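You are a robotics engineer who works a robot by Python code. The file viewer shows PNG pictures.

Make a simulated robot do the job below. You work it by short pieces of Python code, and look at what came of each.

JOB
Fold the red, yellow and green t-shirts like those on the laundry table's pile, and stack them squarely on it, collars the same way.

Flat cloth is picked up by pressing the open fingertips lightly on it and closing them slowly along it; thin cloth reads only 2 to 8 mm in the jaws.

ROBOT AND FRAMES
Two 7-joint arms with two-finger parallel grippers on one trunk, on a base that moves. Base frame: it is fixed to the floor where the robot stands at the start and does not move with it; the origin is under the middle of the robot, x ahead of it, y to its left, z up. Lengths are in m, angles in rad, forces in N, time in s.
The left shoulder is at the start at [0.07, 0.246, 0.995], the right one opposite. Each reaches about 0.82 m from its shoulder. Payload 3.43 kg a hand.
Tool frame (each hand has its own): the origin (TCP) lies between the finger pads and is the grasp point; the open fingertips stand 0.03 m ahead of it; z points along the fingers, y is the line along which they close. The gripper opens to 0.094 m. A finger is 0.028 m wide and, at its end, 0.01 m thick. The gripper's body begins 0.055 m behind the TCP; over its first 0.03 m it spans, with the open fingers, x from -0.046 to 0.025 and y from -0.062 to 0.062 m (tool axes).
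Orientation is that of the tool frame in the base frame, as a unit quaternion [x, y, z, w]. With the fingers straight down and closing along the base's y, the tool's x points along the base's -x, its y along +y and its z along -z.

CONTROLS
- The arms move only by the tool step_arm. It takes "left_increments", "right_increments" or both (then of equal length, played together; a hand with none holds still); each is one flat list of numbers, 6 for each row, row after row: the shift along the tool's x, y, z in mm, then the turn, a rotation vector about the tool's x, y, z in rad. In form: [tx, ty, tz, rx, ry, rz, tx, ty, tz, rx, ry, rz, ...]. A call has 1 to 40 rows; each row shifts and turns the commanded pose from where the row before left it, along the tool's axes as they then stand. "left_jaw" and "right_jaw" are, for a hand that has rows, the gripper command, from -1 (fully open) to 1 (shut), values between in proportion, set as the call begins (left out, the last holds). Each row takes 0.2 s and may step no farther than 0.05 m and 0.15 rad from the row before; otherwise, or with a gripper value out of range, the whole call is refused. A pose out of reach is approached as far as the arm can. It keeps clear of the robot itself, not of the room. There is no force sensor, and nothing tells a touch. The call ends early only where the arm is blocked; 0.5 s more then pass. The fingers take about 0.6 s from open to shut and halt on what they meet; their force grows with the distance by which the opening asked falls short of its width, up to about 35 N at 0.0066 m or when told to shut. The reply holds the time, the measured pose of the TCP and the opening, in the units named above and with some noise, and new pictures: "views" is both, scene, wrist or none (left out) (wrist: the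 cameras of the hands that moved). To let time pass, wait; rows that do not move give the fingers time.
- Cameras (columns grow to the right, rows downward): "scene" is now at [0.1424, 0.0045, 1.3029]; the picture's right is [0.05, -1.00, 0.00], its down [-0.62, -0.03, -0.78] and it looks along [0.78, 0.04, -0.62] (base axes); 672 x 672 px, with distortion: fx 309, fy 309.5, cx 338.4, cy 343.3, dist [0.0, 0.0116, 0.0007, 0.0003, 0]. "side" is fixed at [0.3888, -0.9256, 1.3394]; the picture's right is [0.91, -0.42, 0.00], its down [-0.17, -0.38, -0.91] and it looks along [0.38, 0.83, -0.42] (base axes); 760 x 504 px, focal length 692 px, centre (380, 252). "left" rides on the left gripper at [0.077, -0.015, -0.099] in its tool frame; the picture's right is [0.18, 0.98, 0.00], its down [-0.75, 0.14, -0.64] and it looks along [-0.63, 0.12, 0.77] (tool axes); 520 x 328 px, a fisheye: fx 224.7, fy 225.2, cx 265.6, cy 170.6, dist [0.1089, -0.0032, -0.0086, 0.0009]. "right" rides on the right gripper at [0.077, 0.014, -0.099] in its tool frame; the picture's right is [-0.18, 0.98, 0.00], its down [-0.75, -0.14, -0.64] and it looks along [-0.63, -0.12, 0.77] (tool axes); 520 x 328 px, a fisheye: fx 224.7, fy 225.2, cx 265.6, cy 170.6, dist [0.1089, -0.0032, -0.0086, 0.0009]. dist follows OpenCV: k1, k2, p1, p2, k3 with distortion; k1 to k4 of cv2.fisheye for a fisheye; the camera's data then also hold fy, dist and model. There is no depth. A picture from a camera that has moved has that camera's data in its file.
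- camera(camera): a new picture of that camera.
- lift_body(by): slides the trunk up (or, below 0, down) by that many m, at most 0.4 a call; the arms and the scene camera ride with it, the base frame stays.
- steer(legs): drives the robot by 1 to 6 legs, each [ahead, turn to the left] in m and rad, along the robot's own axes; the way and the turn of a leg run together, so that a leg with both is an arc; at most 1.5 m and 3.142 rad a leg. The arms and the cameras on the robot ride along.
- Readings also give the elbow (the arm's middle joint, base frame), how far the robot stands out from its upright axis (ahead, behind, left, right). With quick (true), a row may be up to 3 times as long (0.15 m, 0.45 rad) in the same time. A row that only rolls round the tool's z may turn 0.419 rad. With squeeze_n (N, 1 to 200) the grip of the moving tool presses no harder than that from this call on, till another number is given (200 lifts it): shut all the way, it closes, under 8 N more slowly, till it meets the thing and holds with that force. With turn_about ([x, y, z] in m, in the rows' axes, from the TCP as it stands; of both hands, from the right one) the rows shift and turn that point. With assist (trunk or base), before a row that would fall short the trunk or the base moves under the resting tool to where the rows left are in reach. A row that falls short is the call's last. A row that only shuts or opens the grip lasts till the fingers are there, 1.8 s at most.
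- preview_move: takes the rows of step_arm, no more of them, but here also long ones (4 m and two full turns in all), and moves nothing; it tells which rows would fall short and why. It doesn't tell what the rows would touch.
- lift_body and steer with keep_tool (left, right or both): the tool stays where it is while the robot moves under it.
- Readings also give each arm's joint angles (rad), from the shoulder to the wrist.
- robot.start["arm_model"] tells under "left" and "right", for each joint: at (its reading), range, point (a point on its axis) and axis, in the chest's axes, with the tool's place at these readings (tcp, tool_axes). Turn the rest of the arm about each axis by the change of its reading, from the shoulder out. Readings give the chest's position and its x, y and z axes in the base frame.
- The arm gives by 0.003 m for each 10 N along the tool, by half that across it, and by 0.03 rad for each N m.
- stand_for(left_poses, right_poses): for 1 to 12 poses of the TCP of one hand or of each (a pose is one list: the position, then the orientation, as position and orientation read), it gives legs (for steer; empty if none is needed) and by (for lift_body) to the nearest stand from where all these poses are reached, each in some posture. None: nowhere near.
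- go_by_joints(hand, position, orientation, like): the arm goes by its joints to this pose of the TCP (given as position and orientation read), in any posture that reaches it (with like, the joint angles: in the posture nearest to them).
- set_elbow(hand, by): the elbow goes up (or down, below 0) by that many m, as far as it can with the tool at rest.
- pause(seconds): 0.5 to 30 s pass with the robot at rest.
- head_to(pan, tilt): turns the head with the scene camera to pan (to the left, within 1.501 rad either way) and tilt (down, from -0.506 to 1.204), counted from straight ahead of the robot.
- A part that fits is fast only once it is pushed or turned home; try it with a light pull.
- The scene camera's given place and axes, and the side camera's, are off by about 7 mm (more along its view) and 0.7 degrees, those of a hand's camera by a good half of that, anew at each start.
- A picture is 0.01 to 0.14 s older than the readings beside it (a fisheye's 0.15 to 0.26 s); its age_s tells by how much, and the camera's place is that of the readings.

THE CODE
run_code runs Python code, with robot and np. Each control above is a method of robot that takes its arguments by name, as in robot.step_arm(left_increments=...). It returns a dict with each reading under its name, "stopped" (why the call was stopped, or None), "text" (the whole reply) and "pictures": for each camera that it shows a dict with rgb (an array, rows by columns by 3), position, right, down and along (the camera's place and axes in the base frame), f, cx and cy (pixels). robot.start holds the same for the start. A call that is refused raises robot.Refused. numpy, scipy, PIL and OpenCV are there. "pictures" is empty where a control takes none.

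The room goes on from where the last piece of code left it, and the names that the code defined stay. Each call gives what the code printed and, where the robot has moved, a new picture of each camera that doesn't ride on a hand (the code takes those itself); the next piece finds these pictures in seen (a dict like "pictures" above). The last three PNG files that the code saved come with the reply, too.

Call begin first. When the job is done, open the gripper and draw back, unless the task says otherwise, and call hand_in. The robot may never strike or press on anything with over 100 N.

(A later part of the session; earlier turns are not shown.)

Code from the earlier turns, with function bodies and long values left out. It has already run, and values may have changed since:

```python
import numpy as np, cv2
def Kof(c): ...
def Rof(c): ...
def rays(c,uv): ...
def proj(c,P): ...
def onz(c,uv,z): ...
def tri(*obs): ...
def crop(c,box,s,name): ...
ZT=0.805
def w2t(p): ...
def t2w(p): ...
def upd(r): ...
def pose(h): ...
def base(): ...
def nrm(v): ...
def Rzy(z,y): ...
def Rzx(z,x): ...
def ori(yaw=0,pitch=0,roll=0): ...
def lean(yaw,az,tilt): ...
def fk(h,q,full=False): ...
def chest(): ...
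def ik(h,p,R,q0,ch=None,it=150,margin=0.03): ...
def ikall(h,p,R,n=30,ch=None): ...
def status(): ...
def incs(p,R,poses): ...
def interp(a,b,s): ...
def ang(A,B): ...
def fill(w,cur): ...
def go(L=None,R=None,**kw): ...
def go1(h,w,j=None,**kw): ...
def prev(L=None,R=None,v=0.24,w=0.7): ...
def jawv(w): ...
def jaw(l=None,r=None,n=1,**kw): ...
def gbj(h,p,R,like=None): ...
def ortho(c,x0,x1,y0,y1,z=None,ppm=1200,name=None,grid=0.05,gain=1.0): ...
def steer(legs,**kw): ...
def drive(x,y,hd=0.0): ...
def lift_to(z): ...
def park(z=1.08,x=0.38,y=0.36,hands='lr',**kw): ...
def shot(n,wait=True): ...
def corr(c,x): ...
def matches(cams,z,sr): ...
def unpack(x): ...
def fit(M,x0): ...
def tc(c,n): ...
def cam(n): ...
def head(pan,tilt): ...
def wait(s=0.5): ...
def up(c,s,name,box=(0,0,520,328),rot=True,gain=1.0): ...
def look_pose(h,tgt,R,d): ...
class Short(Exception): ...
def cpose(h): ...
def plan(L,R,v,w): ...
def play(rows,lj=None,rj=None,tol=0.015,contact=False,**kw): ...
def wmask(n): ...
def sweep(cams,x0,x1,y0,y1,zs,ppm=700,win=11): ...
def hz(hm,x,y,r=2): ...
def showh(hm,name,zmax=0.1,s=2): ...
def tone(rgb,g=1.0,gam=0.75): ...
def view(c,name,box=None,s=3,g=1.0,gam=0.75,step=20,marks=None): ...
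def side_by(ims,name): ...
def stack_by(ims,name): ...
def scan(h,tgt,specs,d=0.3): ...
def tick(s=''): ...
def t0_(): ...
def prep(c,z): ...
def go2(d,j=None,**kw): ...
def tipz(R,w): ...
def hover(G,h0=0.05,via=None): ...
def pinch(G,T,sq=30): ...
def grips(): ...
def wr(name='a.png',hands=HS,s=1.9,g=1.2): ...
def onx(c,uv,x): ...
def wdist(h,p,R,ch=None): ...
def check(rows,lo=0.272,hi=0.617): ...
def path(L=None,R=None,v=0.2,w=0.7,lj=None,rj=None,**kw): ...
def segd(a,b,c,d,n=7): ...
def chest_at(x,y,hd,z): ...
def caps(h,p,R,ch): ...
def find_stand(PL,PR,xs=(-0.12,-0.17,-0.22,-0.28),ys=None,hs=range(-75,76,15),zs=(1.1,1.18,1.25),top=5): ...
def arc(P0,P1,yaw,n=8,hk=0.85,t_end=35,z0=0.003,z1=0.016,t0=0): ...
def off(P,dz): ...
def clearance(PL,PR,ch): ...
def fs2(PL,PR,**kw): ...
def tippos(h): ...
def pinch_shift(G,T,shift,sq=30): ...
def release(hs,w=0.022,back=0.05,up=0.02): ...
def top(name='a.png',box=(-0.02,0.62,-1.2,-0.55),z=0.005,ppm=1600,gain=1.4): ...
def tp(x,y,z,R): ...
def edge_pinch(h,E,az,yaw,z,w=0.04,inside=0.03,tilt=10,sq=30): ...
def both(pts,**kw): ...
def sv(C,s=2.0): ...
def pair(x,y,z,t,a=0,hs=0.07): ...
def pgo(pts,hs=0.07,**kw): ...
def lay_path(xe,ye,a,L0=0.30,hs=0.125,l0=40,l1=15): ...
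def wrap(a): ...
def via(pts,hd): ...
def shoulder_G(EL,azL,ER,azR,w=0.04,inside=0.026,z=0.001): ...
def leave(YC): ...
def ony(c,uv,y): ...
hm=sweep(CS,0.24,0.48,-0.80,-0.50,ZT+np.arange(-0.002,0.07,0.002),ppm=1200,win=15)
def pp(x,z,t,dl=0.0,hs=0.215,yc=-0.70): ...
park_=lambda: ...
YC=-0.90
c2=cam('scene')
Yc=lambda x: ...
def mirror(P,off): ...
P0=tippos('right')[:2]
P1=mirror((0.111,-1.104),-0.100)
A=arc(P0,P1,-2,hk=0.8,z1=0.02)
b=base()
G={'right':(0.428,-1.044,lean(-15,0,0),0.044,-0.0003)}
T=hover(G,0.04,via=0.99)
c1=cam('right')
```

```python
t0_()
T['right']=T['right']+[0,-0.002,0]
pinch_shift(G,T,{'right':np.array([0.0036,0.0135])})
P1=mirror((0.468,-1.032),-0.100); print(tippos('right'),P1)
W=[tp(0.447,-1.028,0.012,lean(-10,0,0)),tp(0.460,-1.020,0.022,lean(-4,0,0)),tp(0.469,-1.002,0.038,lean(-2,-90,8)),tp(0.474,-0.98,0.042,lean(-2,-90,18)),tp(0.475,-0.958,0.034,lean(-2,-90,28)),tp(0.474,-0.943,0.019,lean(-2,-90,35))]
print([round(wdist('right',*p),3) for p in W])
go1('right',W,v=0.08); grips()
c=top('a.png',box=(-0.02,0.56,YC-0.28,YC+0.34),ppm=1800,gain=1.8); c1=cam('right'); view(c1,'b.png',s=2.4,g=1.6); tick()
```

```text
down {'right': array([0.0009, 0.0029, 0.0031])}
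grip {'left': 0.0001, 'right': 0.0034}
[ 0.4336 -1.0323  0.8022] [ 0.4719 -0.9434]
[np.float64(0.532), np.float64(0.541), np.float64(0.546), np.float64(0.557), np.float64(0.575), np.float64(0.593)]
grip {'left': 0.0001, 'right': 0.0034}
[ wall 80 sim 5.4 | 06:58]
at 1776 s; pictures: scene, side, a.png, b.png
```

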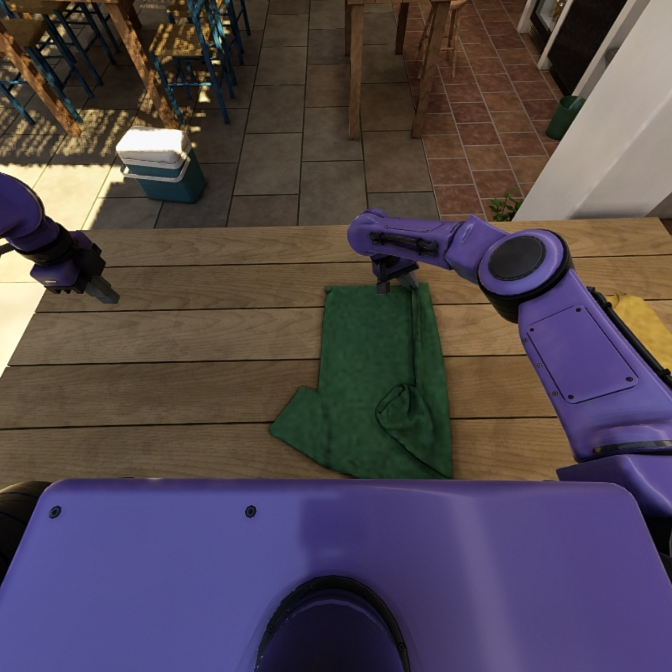

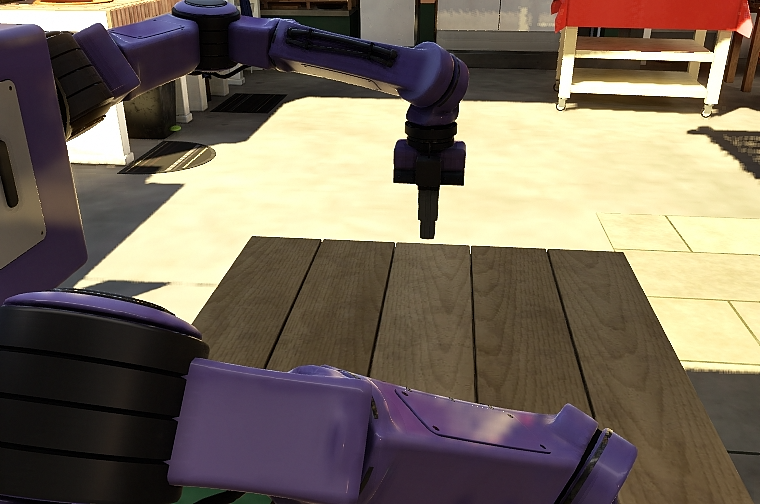

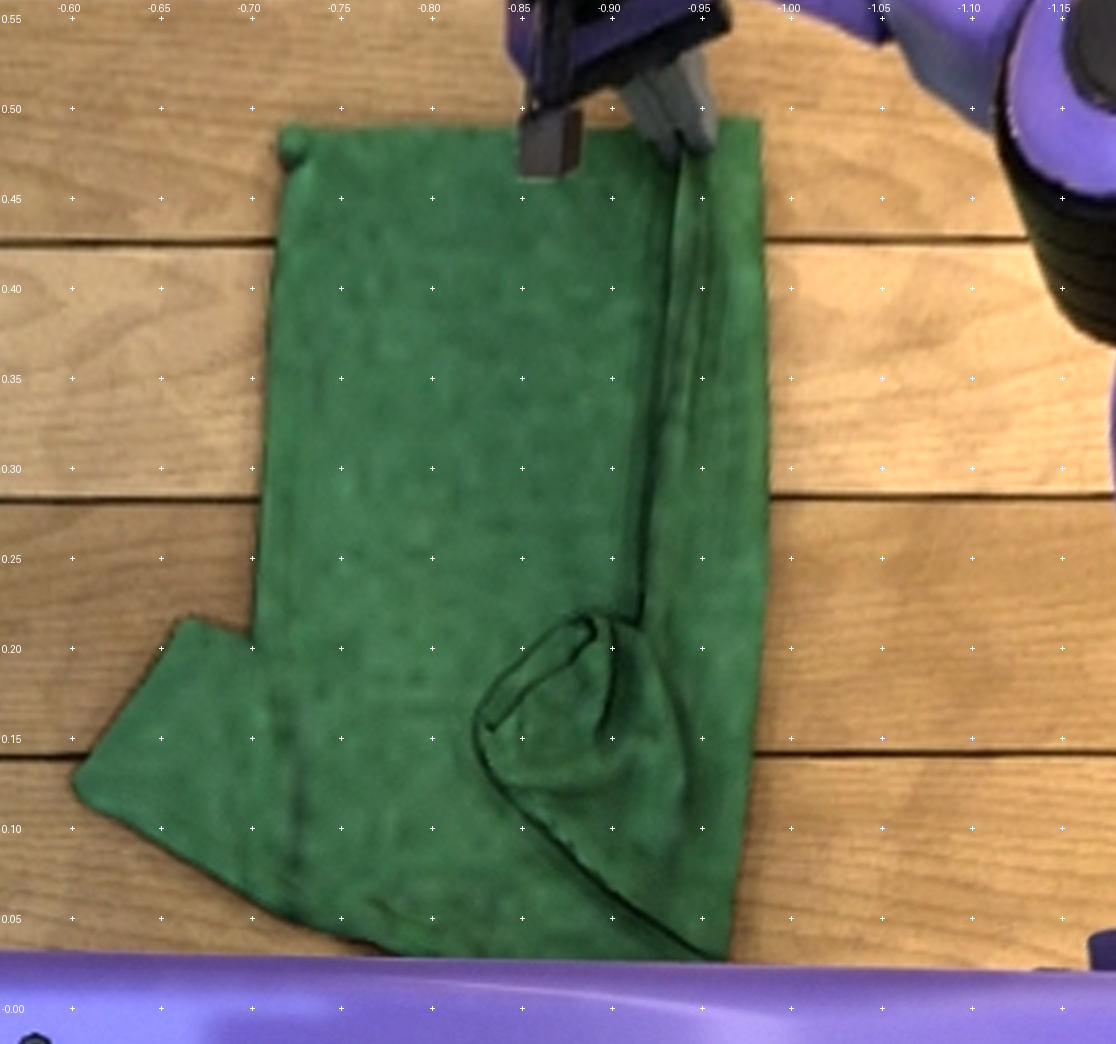

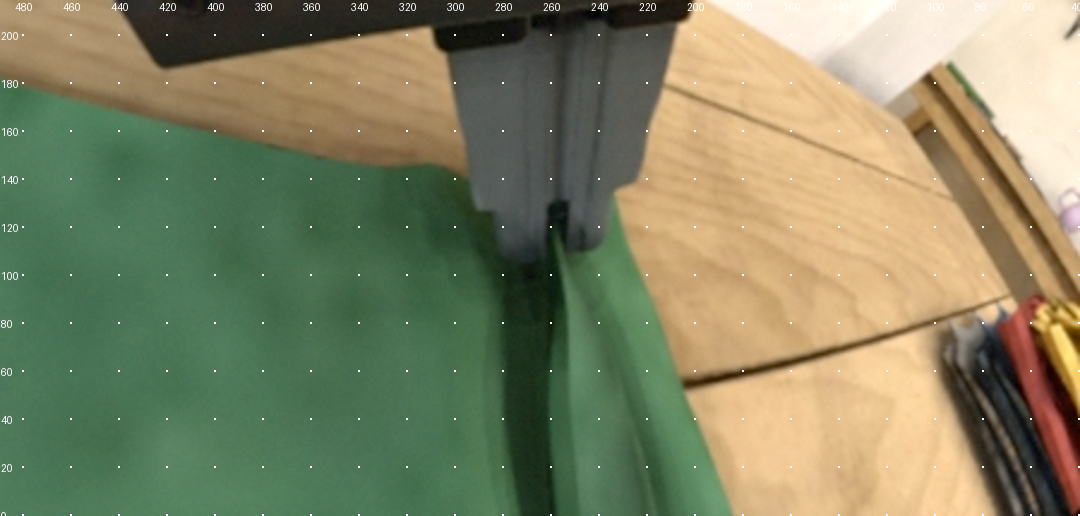

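```python
t0_()
jaw(r=jawv(0.022),n=2)
p,R=pose('right'); go1('right',[(p-0.03*R[:,2]+[0,0,0.012],R),tp(0.44,-0.95,0.12,lean(0,-90,10)),tp(0.3,-1.2,0.26,lean(0,0,0))],v=0.18)
b=base(); steer([[-0.26-b[0],0]]); lift_to(1.26)
c=top('a.png',box=(-0.02,0.56,YC-0.28,YC+0.34),ppm=1800,gain=1.8); tick()
```

```text
[ wall 58 sim 8.0 | 06:59]
at 1784 s; pictures: scene, side, a.png
```

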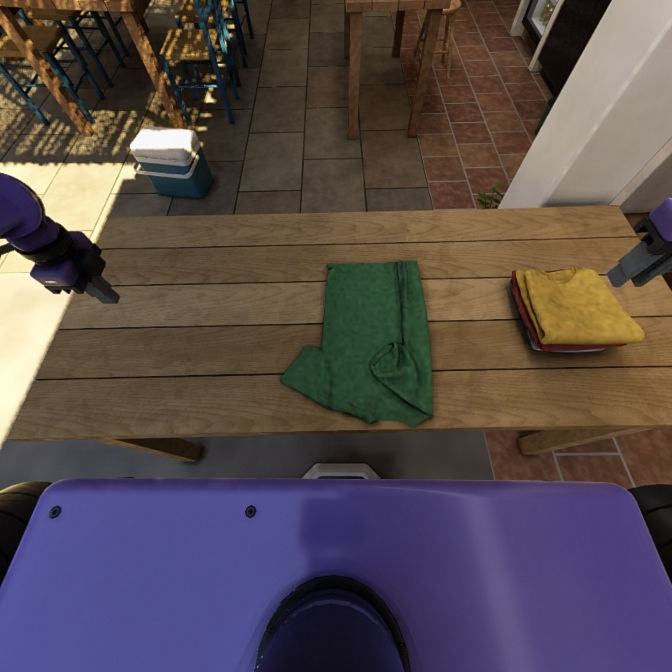

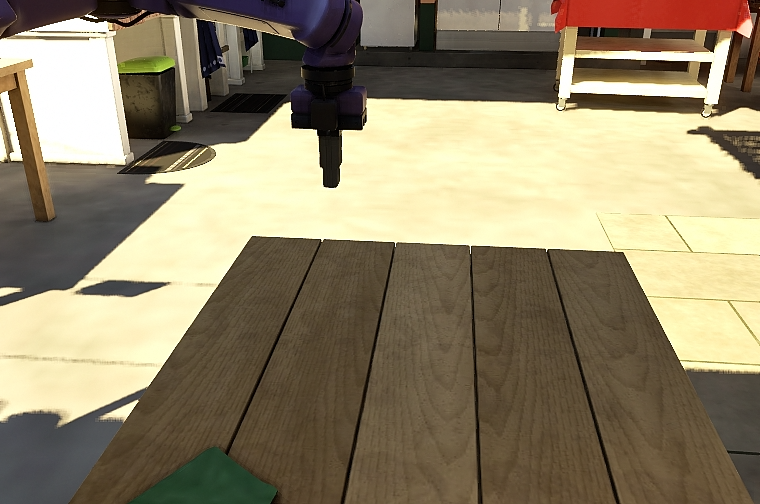

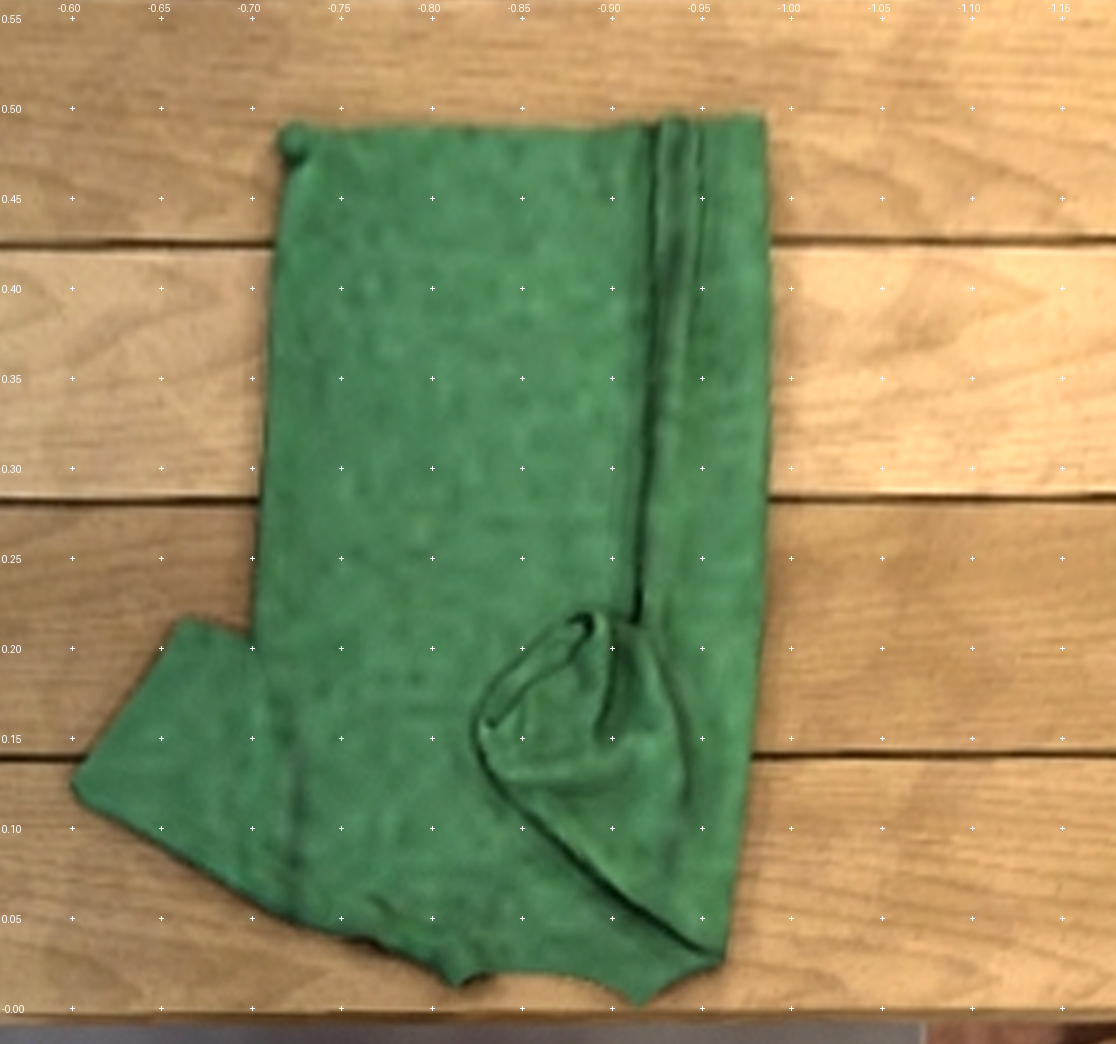

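```python
t0_()
go1('right',[tp(0.18,-1.0,0.2,lean(70,0,0)),look_pose('right',[0.17,-0.88,ZT],lean(139,0,0),0.2)],v=0.22,j=-1); wait(0.4); c1=cam('right')
go1('right',look_pose('right',[0.17,-0.88,ZT],lean(139,229,25),0.2),v=0.22); wait(0.4); c2=cam('right')
stack_by([view(c1,None,s=2.4,g=1.6),view(c2,None,s=2.4,g=1.6)],'a.png')
hm=sweep([c1,c2],0.08,0.26,-0.98,-0.79,ZT+np.arange(-0.002,0.04,0.001),ppm=1500,win=17); showh(hm,'b.png',zmax=0.035,s=3)
ortho(c1,0.08,0.26,-0.98,-0.79,z=ZT+0.012,ppm=4000,name='c.png',grid=0.02,gain=1.8); tick()
```

```text
Traceback (most recent call last):
  File "code248", line 2, in <module>
    go1('right',[tp(0.18,-1.0,0.2,lean(70,0,0)),look_pose('right',[0.17,-0.88,ZT],lean(139,0,0),0.2)],v=0.22,j=-1); wait(0.4); c1=cam('right')
                                                                                                                    ~~~~^^^^^
Refused: 0.4 is not a number from 0.5 to 30
at 1789 s; pictures: scene, side
```

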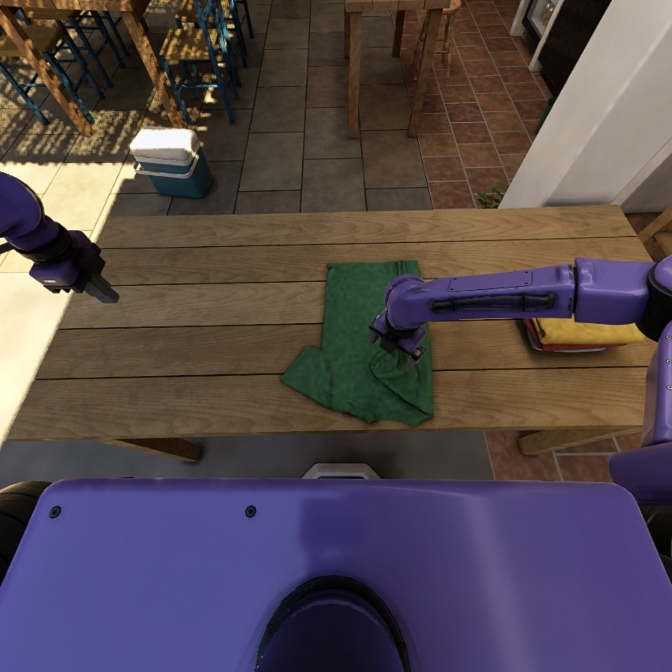

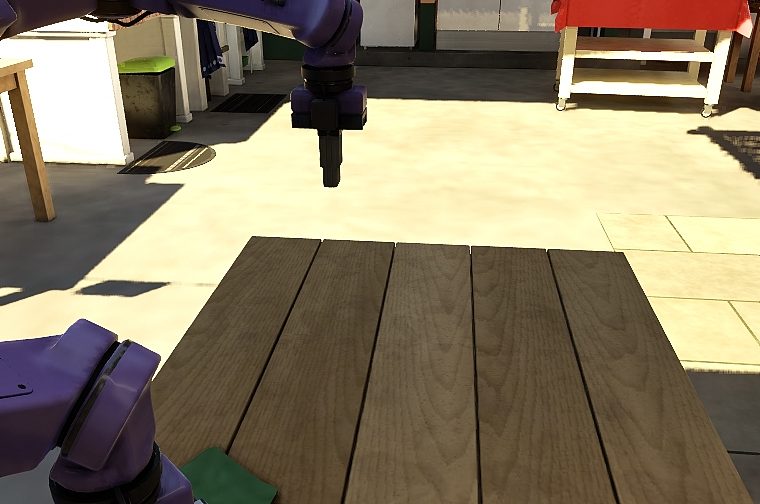

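```python
wait(0.5); c1=cam('right')
go1('right',look_pose('right',[0.17,-0.88,ZT],lean(139,229,22),0.21),v=0.22); wait(0.5); c2=cam('right')
stack_by([view(c1,None,s=2.4,g=1.6),view(c2,None,s=2.4,g=1.6)],'a.png')
hm=sweep([c1,c2],0.08,0.26,-0.98,-0.79,ZT+np.arange(-0.002,0.04,0.001),ppm=1500,win=17); showh(hm,'b.png',zmax=0.035,s=3)
ortho(c1,0.08,0.26,-0.98,-0.79,z=ZT+0.012,ppm=4000,name='c.png',grid=0.02,gain=1.8); tick()
```

```text
[ wall 32 sim 7.0 | 07:00]
at 1791 s; pictures: scene, side, a.png, b.png, c.png
```

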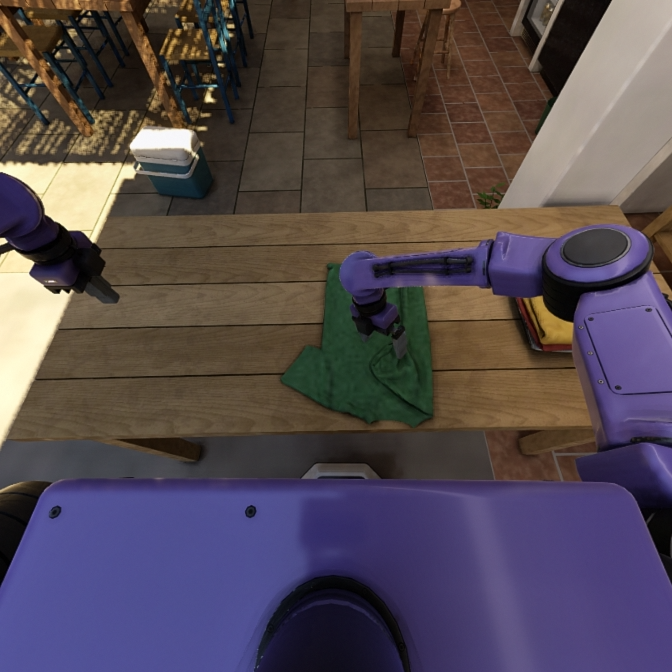

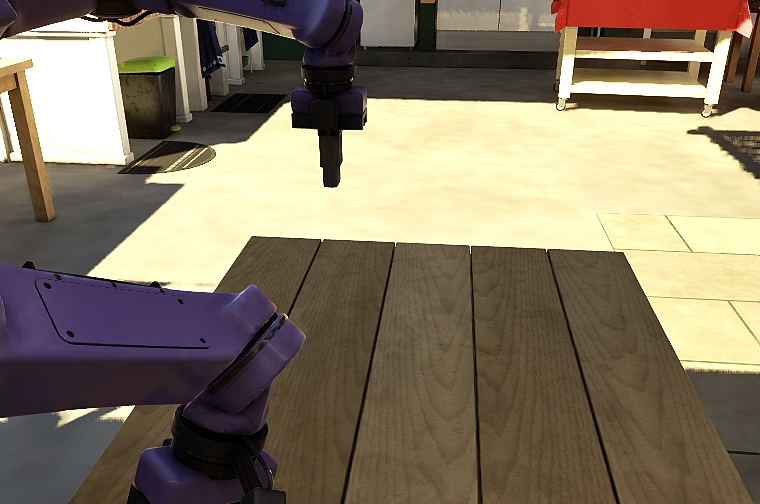

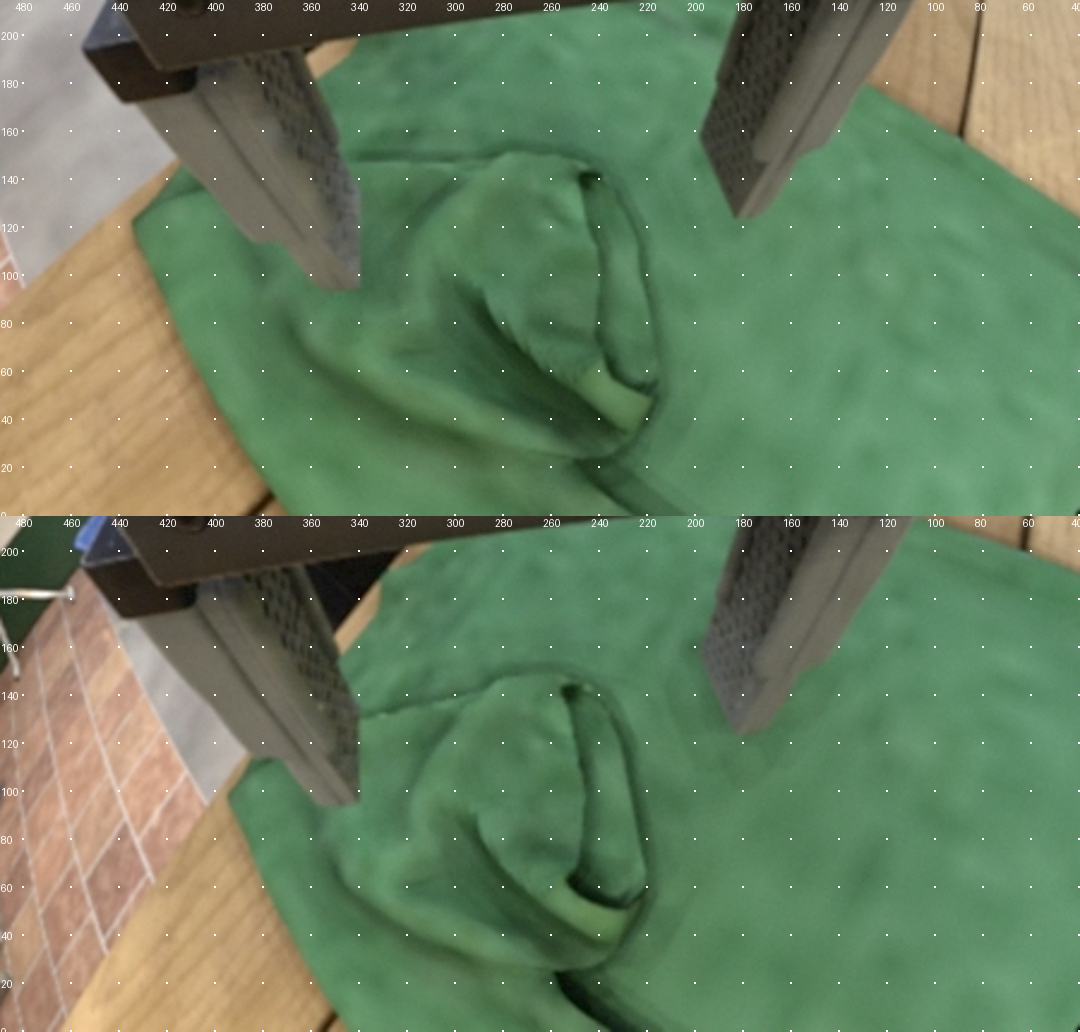

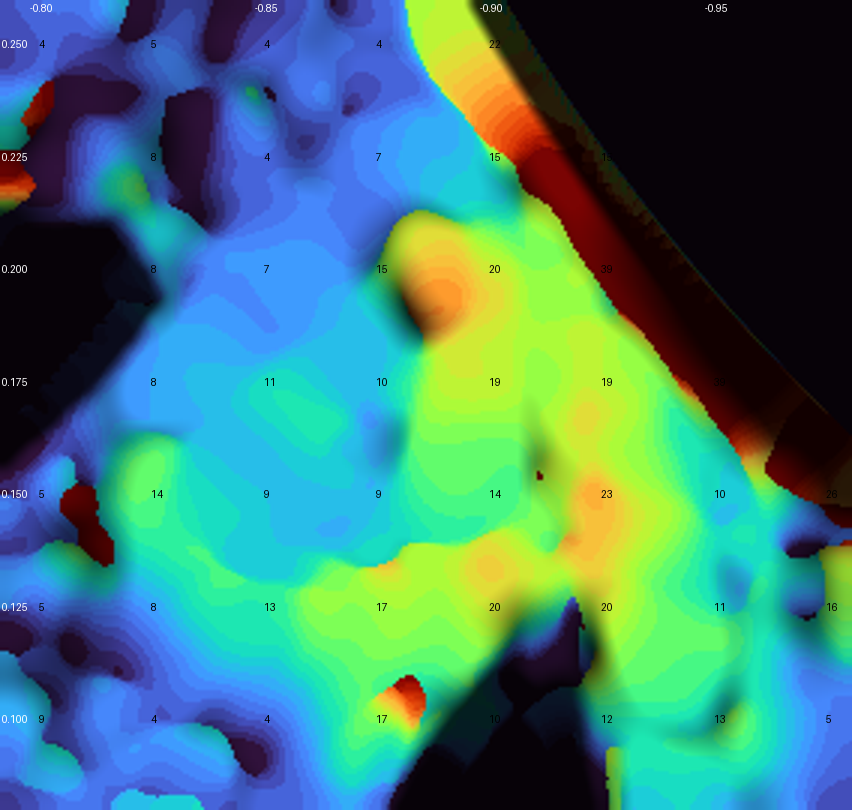

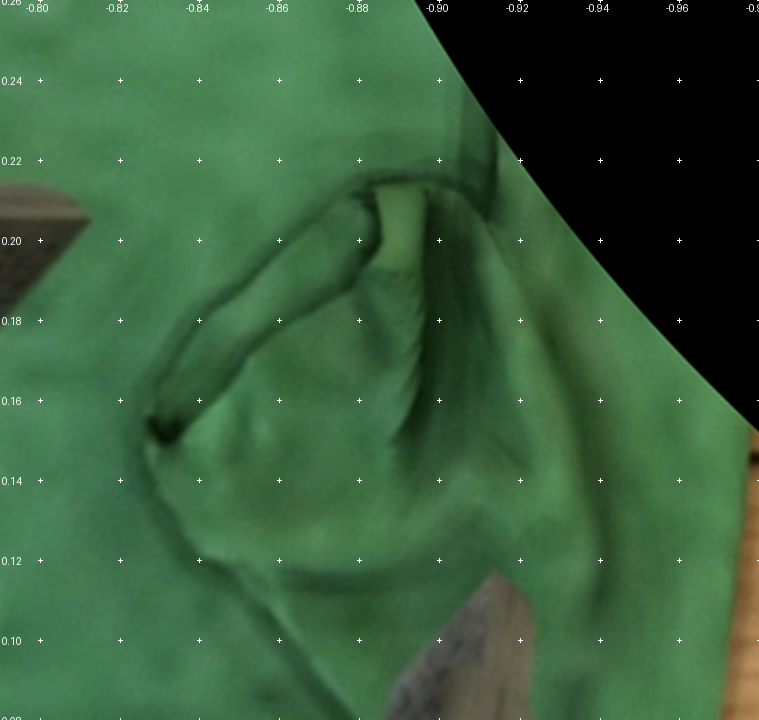

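```python
t0_()
G={'right':(0.192,-0.889,lean(175,0,0),0.034,0.0125)}
T=hover(G,0.04)
go1('right',(T['right'],G['right'][2]),v=0.08); c1=cam('right')
jaw(r=1,squeeze_n=30); grips()
go1('right',[tp(0.193,-0.884,0.024,lean(175,0,0)),tp(0.197,-0.868,0.024,lean(170,0,0)),tp(0.199,-0.853,0.019,lean(165,0,0))],v=0.06); c2=cam('right')
stack_by([view(c1,None,s=2.2,g=1.6),view(c2,None,s=2.2,g=1.6)],'b.png')
c=top('a.png',box=(-0.02,0.56,YC-0.28,YC+0.34),ppm=1800,gain=1.8); tick()
```

```text
grip {'left': 0.0001, 'right': 0.0022}
[ wall 60 sim 6.8 | 07:01]
at 1798 s; pictures: scene, side, b.png, a.png
```

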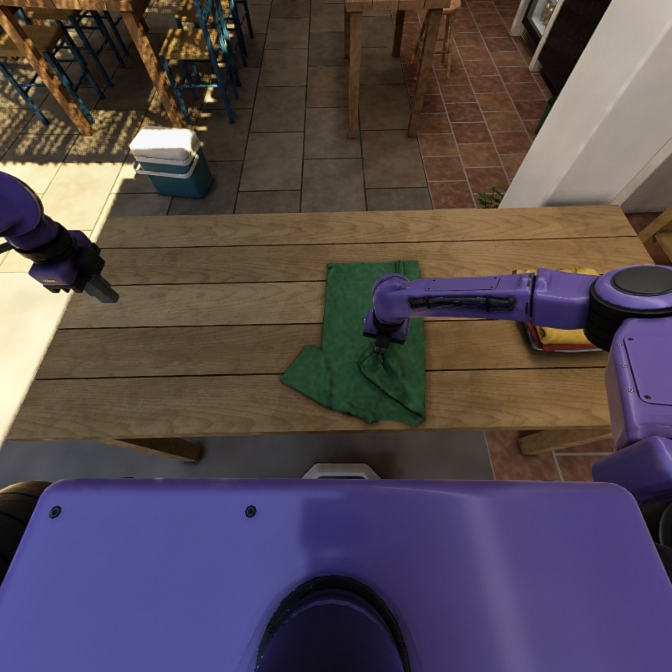

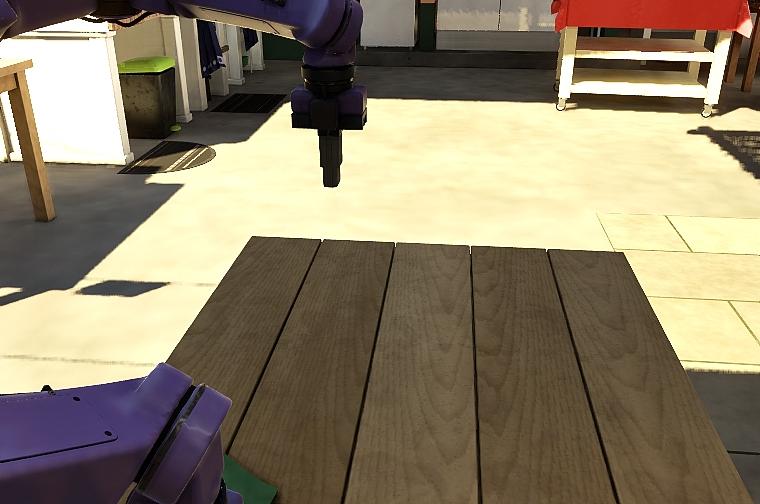

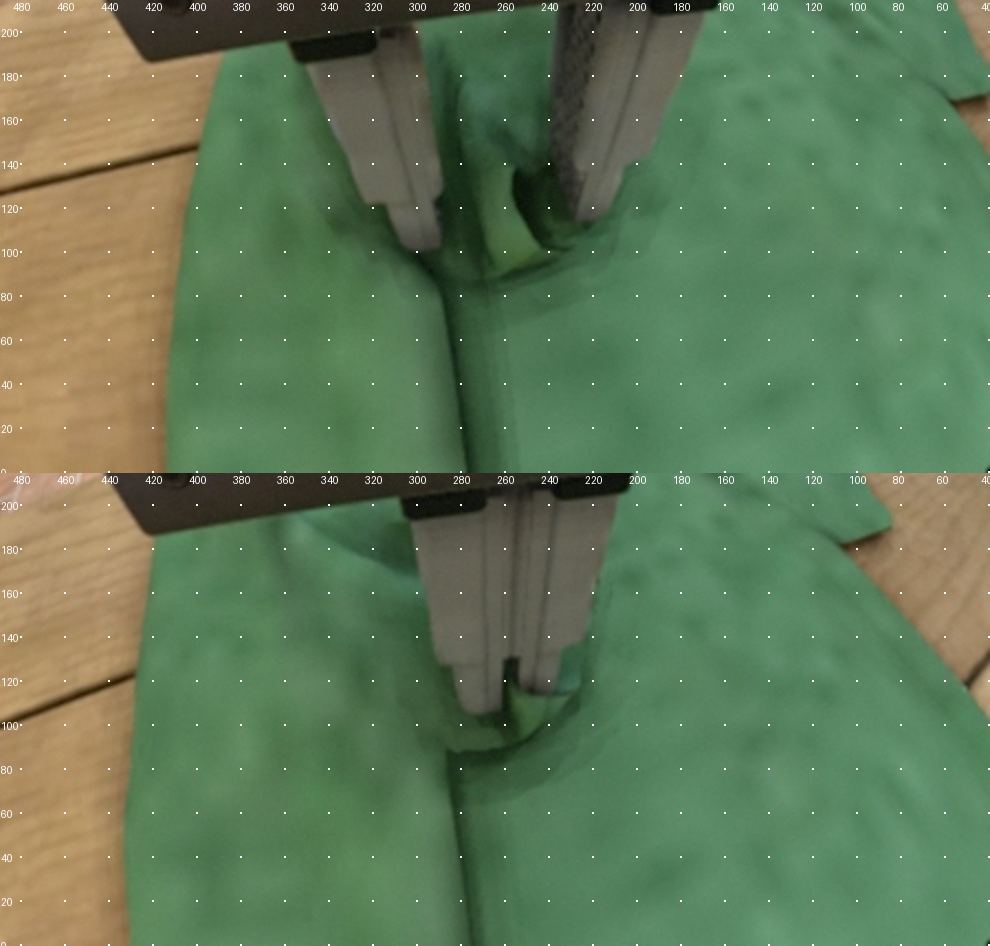

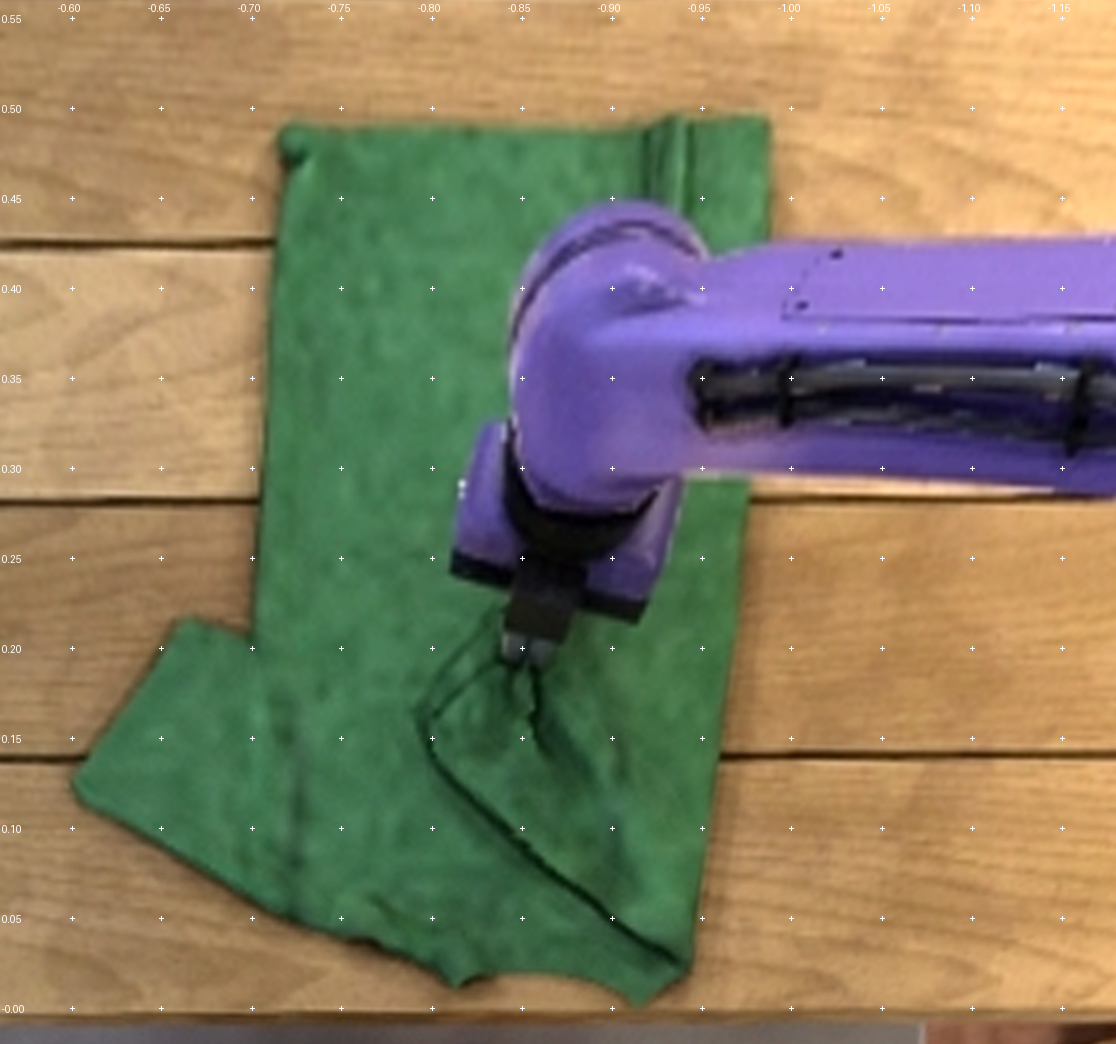

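```python
t0_()
go1('right',[tp(0.194,-0.862,0.018,lean(176,0,0)),tp(0.188,-0.868,0.017,lean(187,0,0))],v=0.03,w=0.25); c2=cam('right')
view(c2,'b.png',s=2.2,g=1.6)
c=top('a.png',box=(-0.02,0.56,YC-0.28,YC+0.34),ppm=1800,gain=1.8); tick()
```

```text
Traceback (most recent call last):
  File "code251", line 2, in <module>
    go1('right',[tp(0.194,-0.862,0.018,lean(176,0,0)),tp(0.188,-0.868,0.017,lean(187,0,0))],v=0.03,w=0.25); c2=cam('right')
    ~~~^^^^^^^^^^^^^^^^^^^^^^^^^^^^^^^^^^^^^^^^^^^^^^^^^^^^^^^^^^^^^^^^^^^^^^^^^^^^^^^^^^^^^^^^^^^^^^^^^^^
TypeError: go1() got multiple values for argument 'w'
at 1798 s; pictures: none, as the robot has not moved
```

```python
t0_()
path(R=[tp(0.194,-0.862,0.018,lean(176,0,0)),tp(0.188,-0.868,0.017,lean(187,0,0))],v=0.03,w=0.25); c2=cam('right')
view(c2,'b.png',s=2.2,g=1.6)
c=top('a.png',box=(-0.02,0.56,YC-0.28,YC+0.34),ppm=1800,gain=1.8); tick()
```

```text
[ wall 29 sim 2.2 | 07:02]
at 1800 s; pictures: scene, side, b.png, a.png
```

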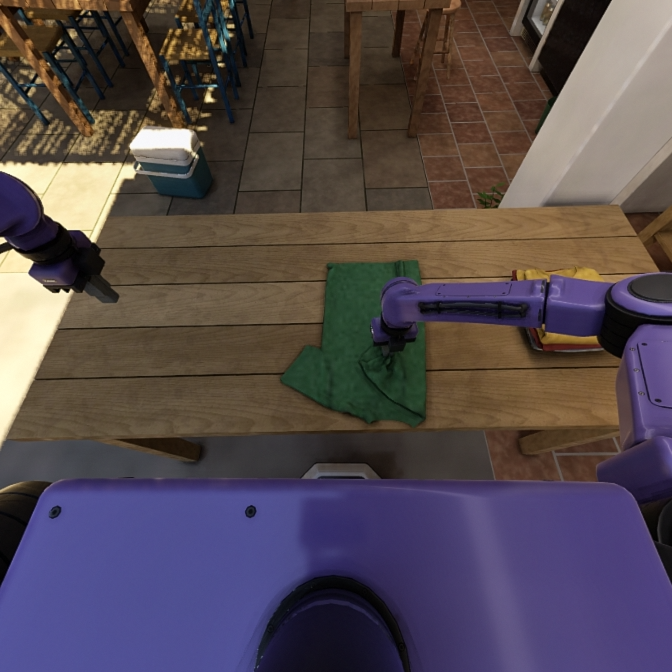

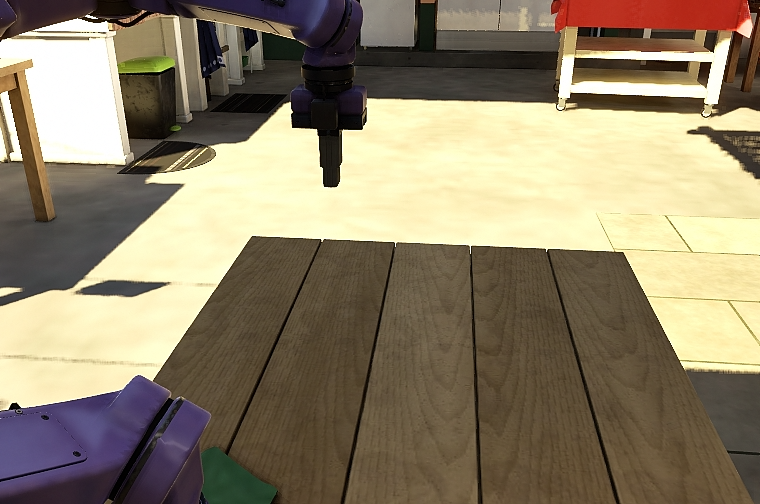

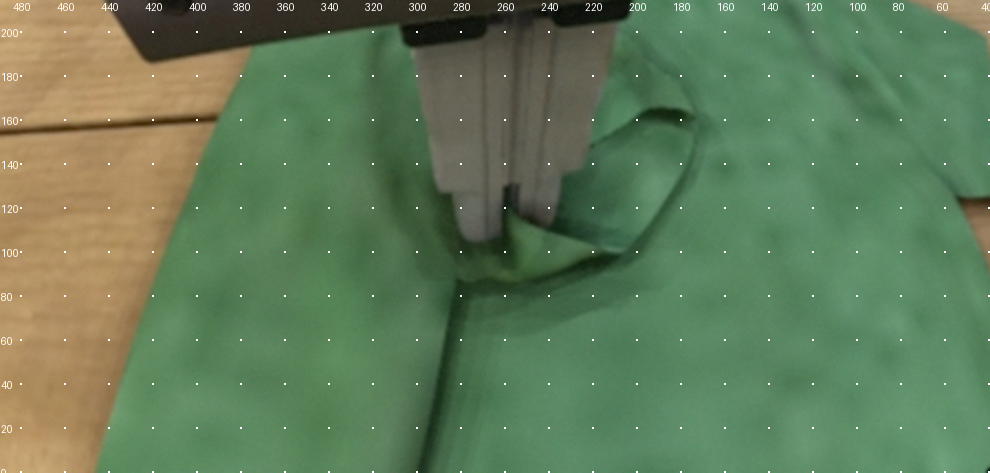

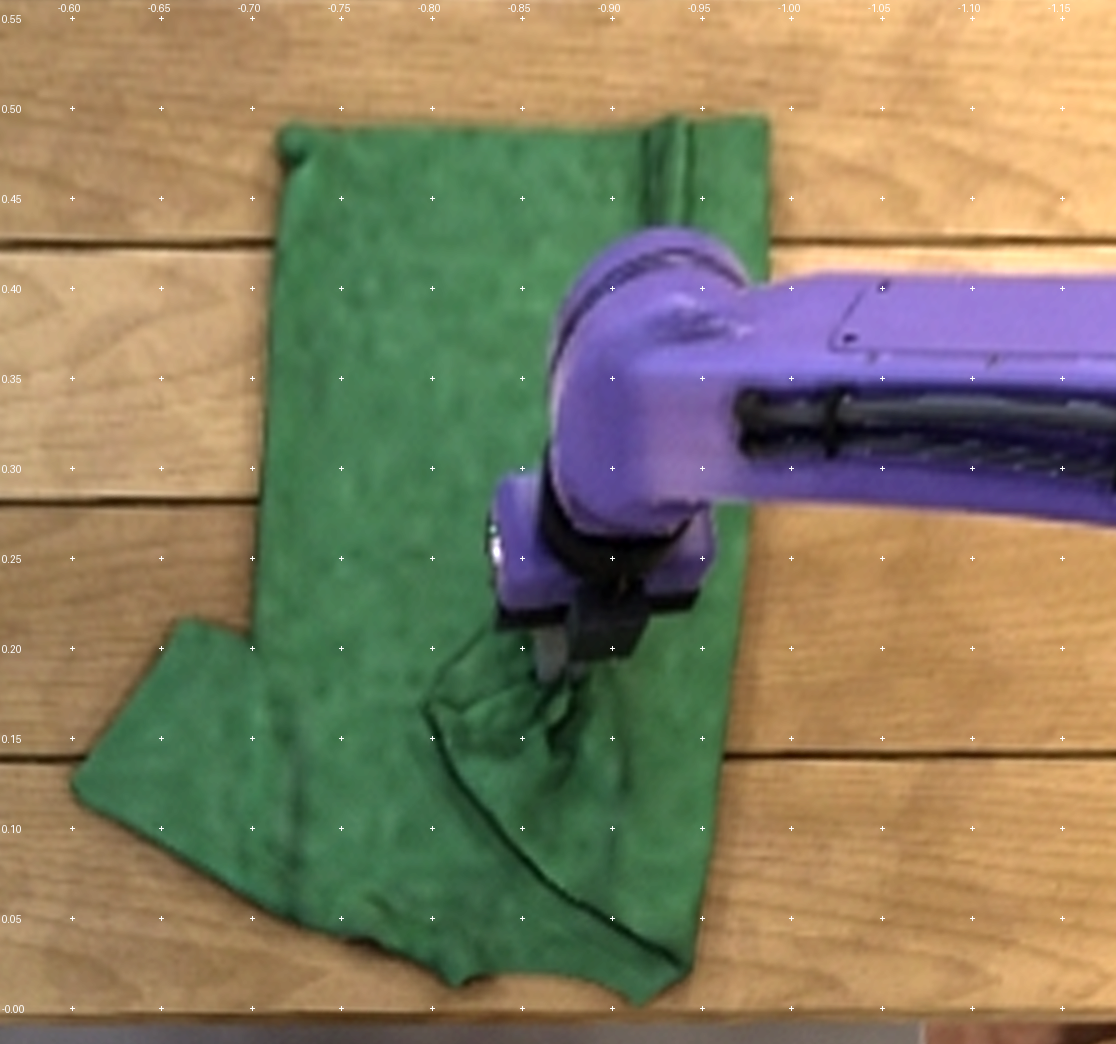

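```python
t0_()
A=arc((0.190,-0.868),(0.172,-1.092),180,hk=0.85,t_end=20,z0=0.017,z1=0.010)
print([round(wdist('right',*p),3) for p in A])
go1('right',A[1:],v=0.12); grips(); c2=cam('right'); view(c2,'b.png',s=2.2,g=1.6)
jaw(r=jawv(0.022),n=2); go1('right',[pose('right')[0]+[0,-0.012,0.04],tp(0.12,-1.15,0.2,lean(150,0,0)),tp(0.12,-1.3,0.26,lean(90,0,0))],v=0.18)
c=top('a.png',box=(-0.02,0.56,YC-0.28,YC+0.34),ppm=1800,gain=1.8); tick()
```

```text
[np.float64(0.463), np.float64(0.443), np.float64(0.424), np.float64(0.406), np.float64(0.399), np.float64(0.404), np.float64(0.421), np.float64(0.446), np.float64(0.472)]
grip {'left': 0.0001, 'right': 0.0022}
[ wall 74 sim 8.5 | 07:04]
at 1808 s; pictures: scene, side, b.png, a.png
```

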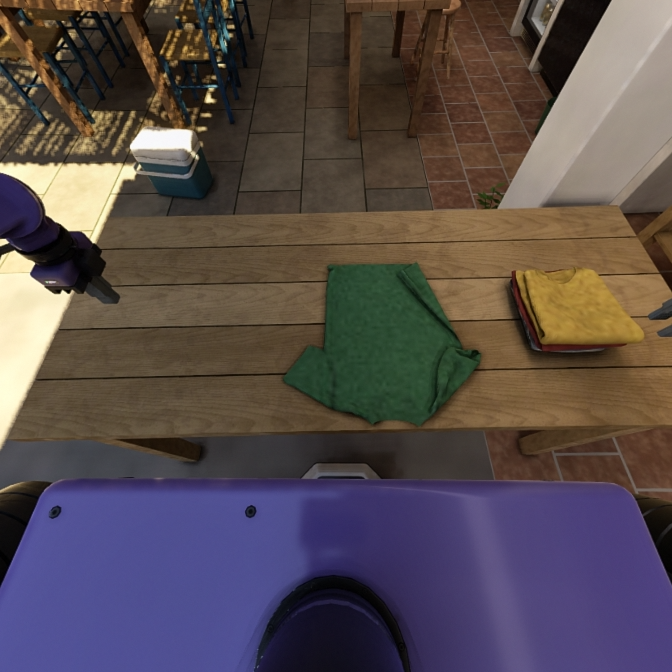

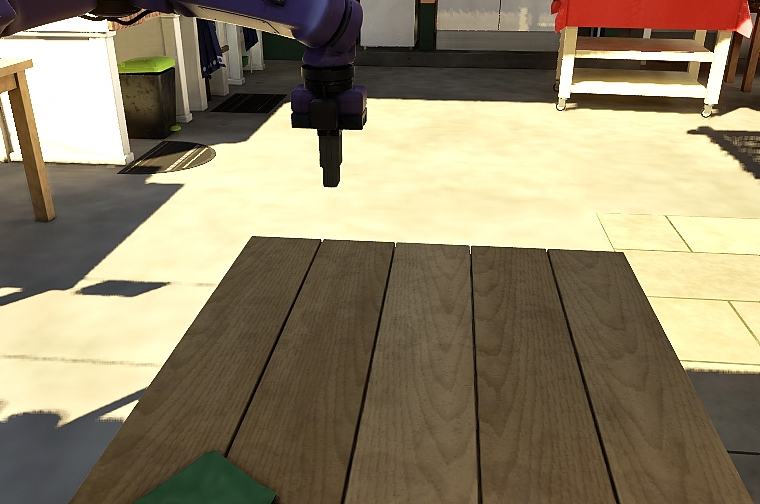

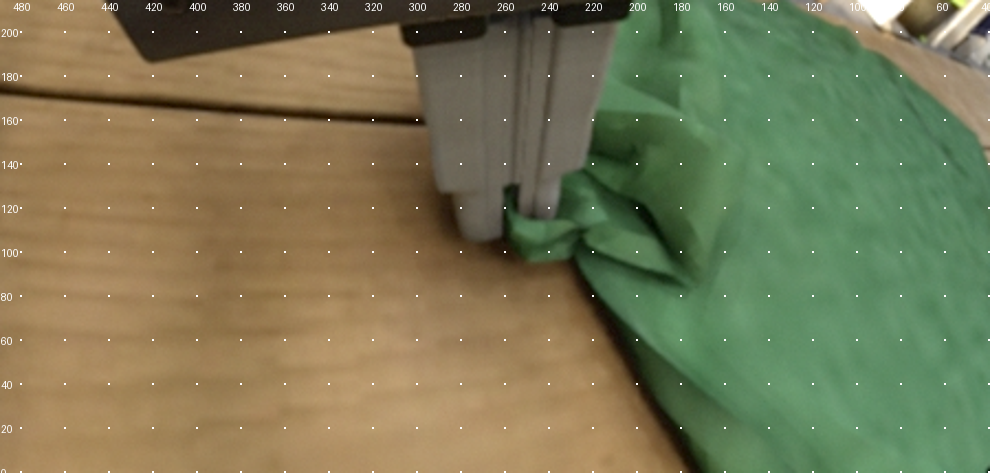

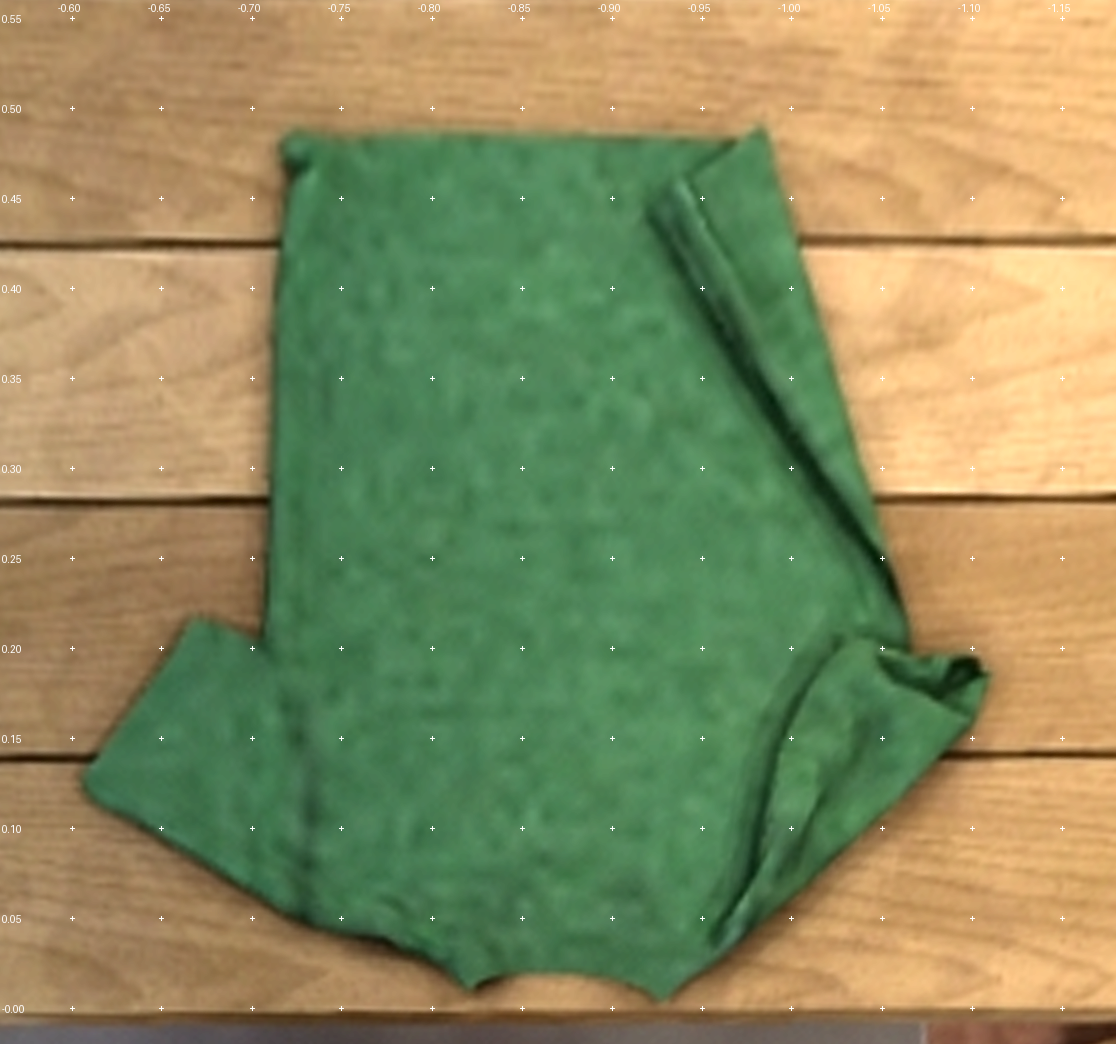

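```python
t0_()
go1('right',look_pose('right',[0.16,-1.04,ZT],lean(110,0,0),0.21),v=0.22,j=-1); wait(0.5); c1=cam('right')
go1('right',look_pose('right',[0.16,-1.04,ZT],lean(110,200,22),0.22),v=0.22); wait(0.5); c2=cam('right')
stack_by([view(c1,None,s=2.4,g=1.6),view(c2,None,s=2.4,g=1.6)],'a.png')
hm=sweep([c1,c2],0.06,0.24,-1.13,-0.95,ZT+np.arange(-0.002,0.04,0.001),ppm=1500,win=17); showh(hm,'b.png',zmax=0.035,s=3)
ortho(c1,0.06,0.24,-1.13,-0.95,z=ZT+0.012,ppm=4000,name='c.png',grid=0.02,gain=1.8); tick()
```

```text
[ wall 11 sim 5.2 | 07:04]
at 1814 s; pictures: scene, side, a.png, b.png, c.png
```

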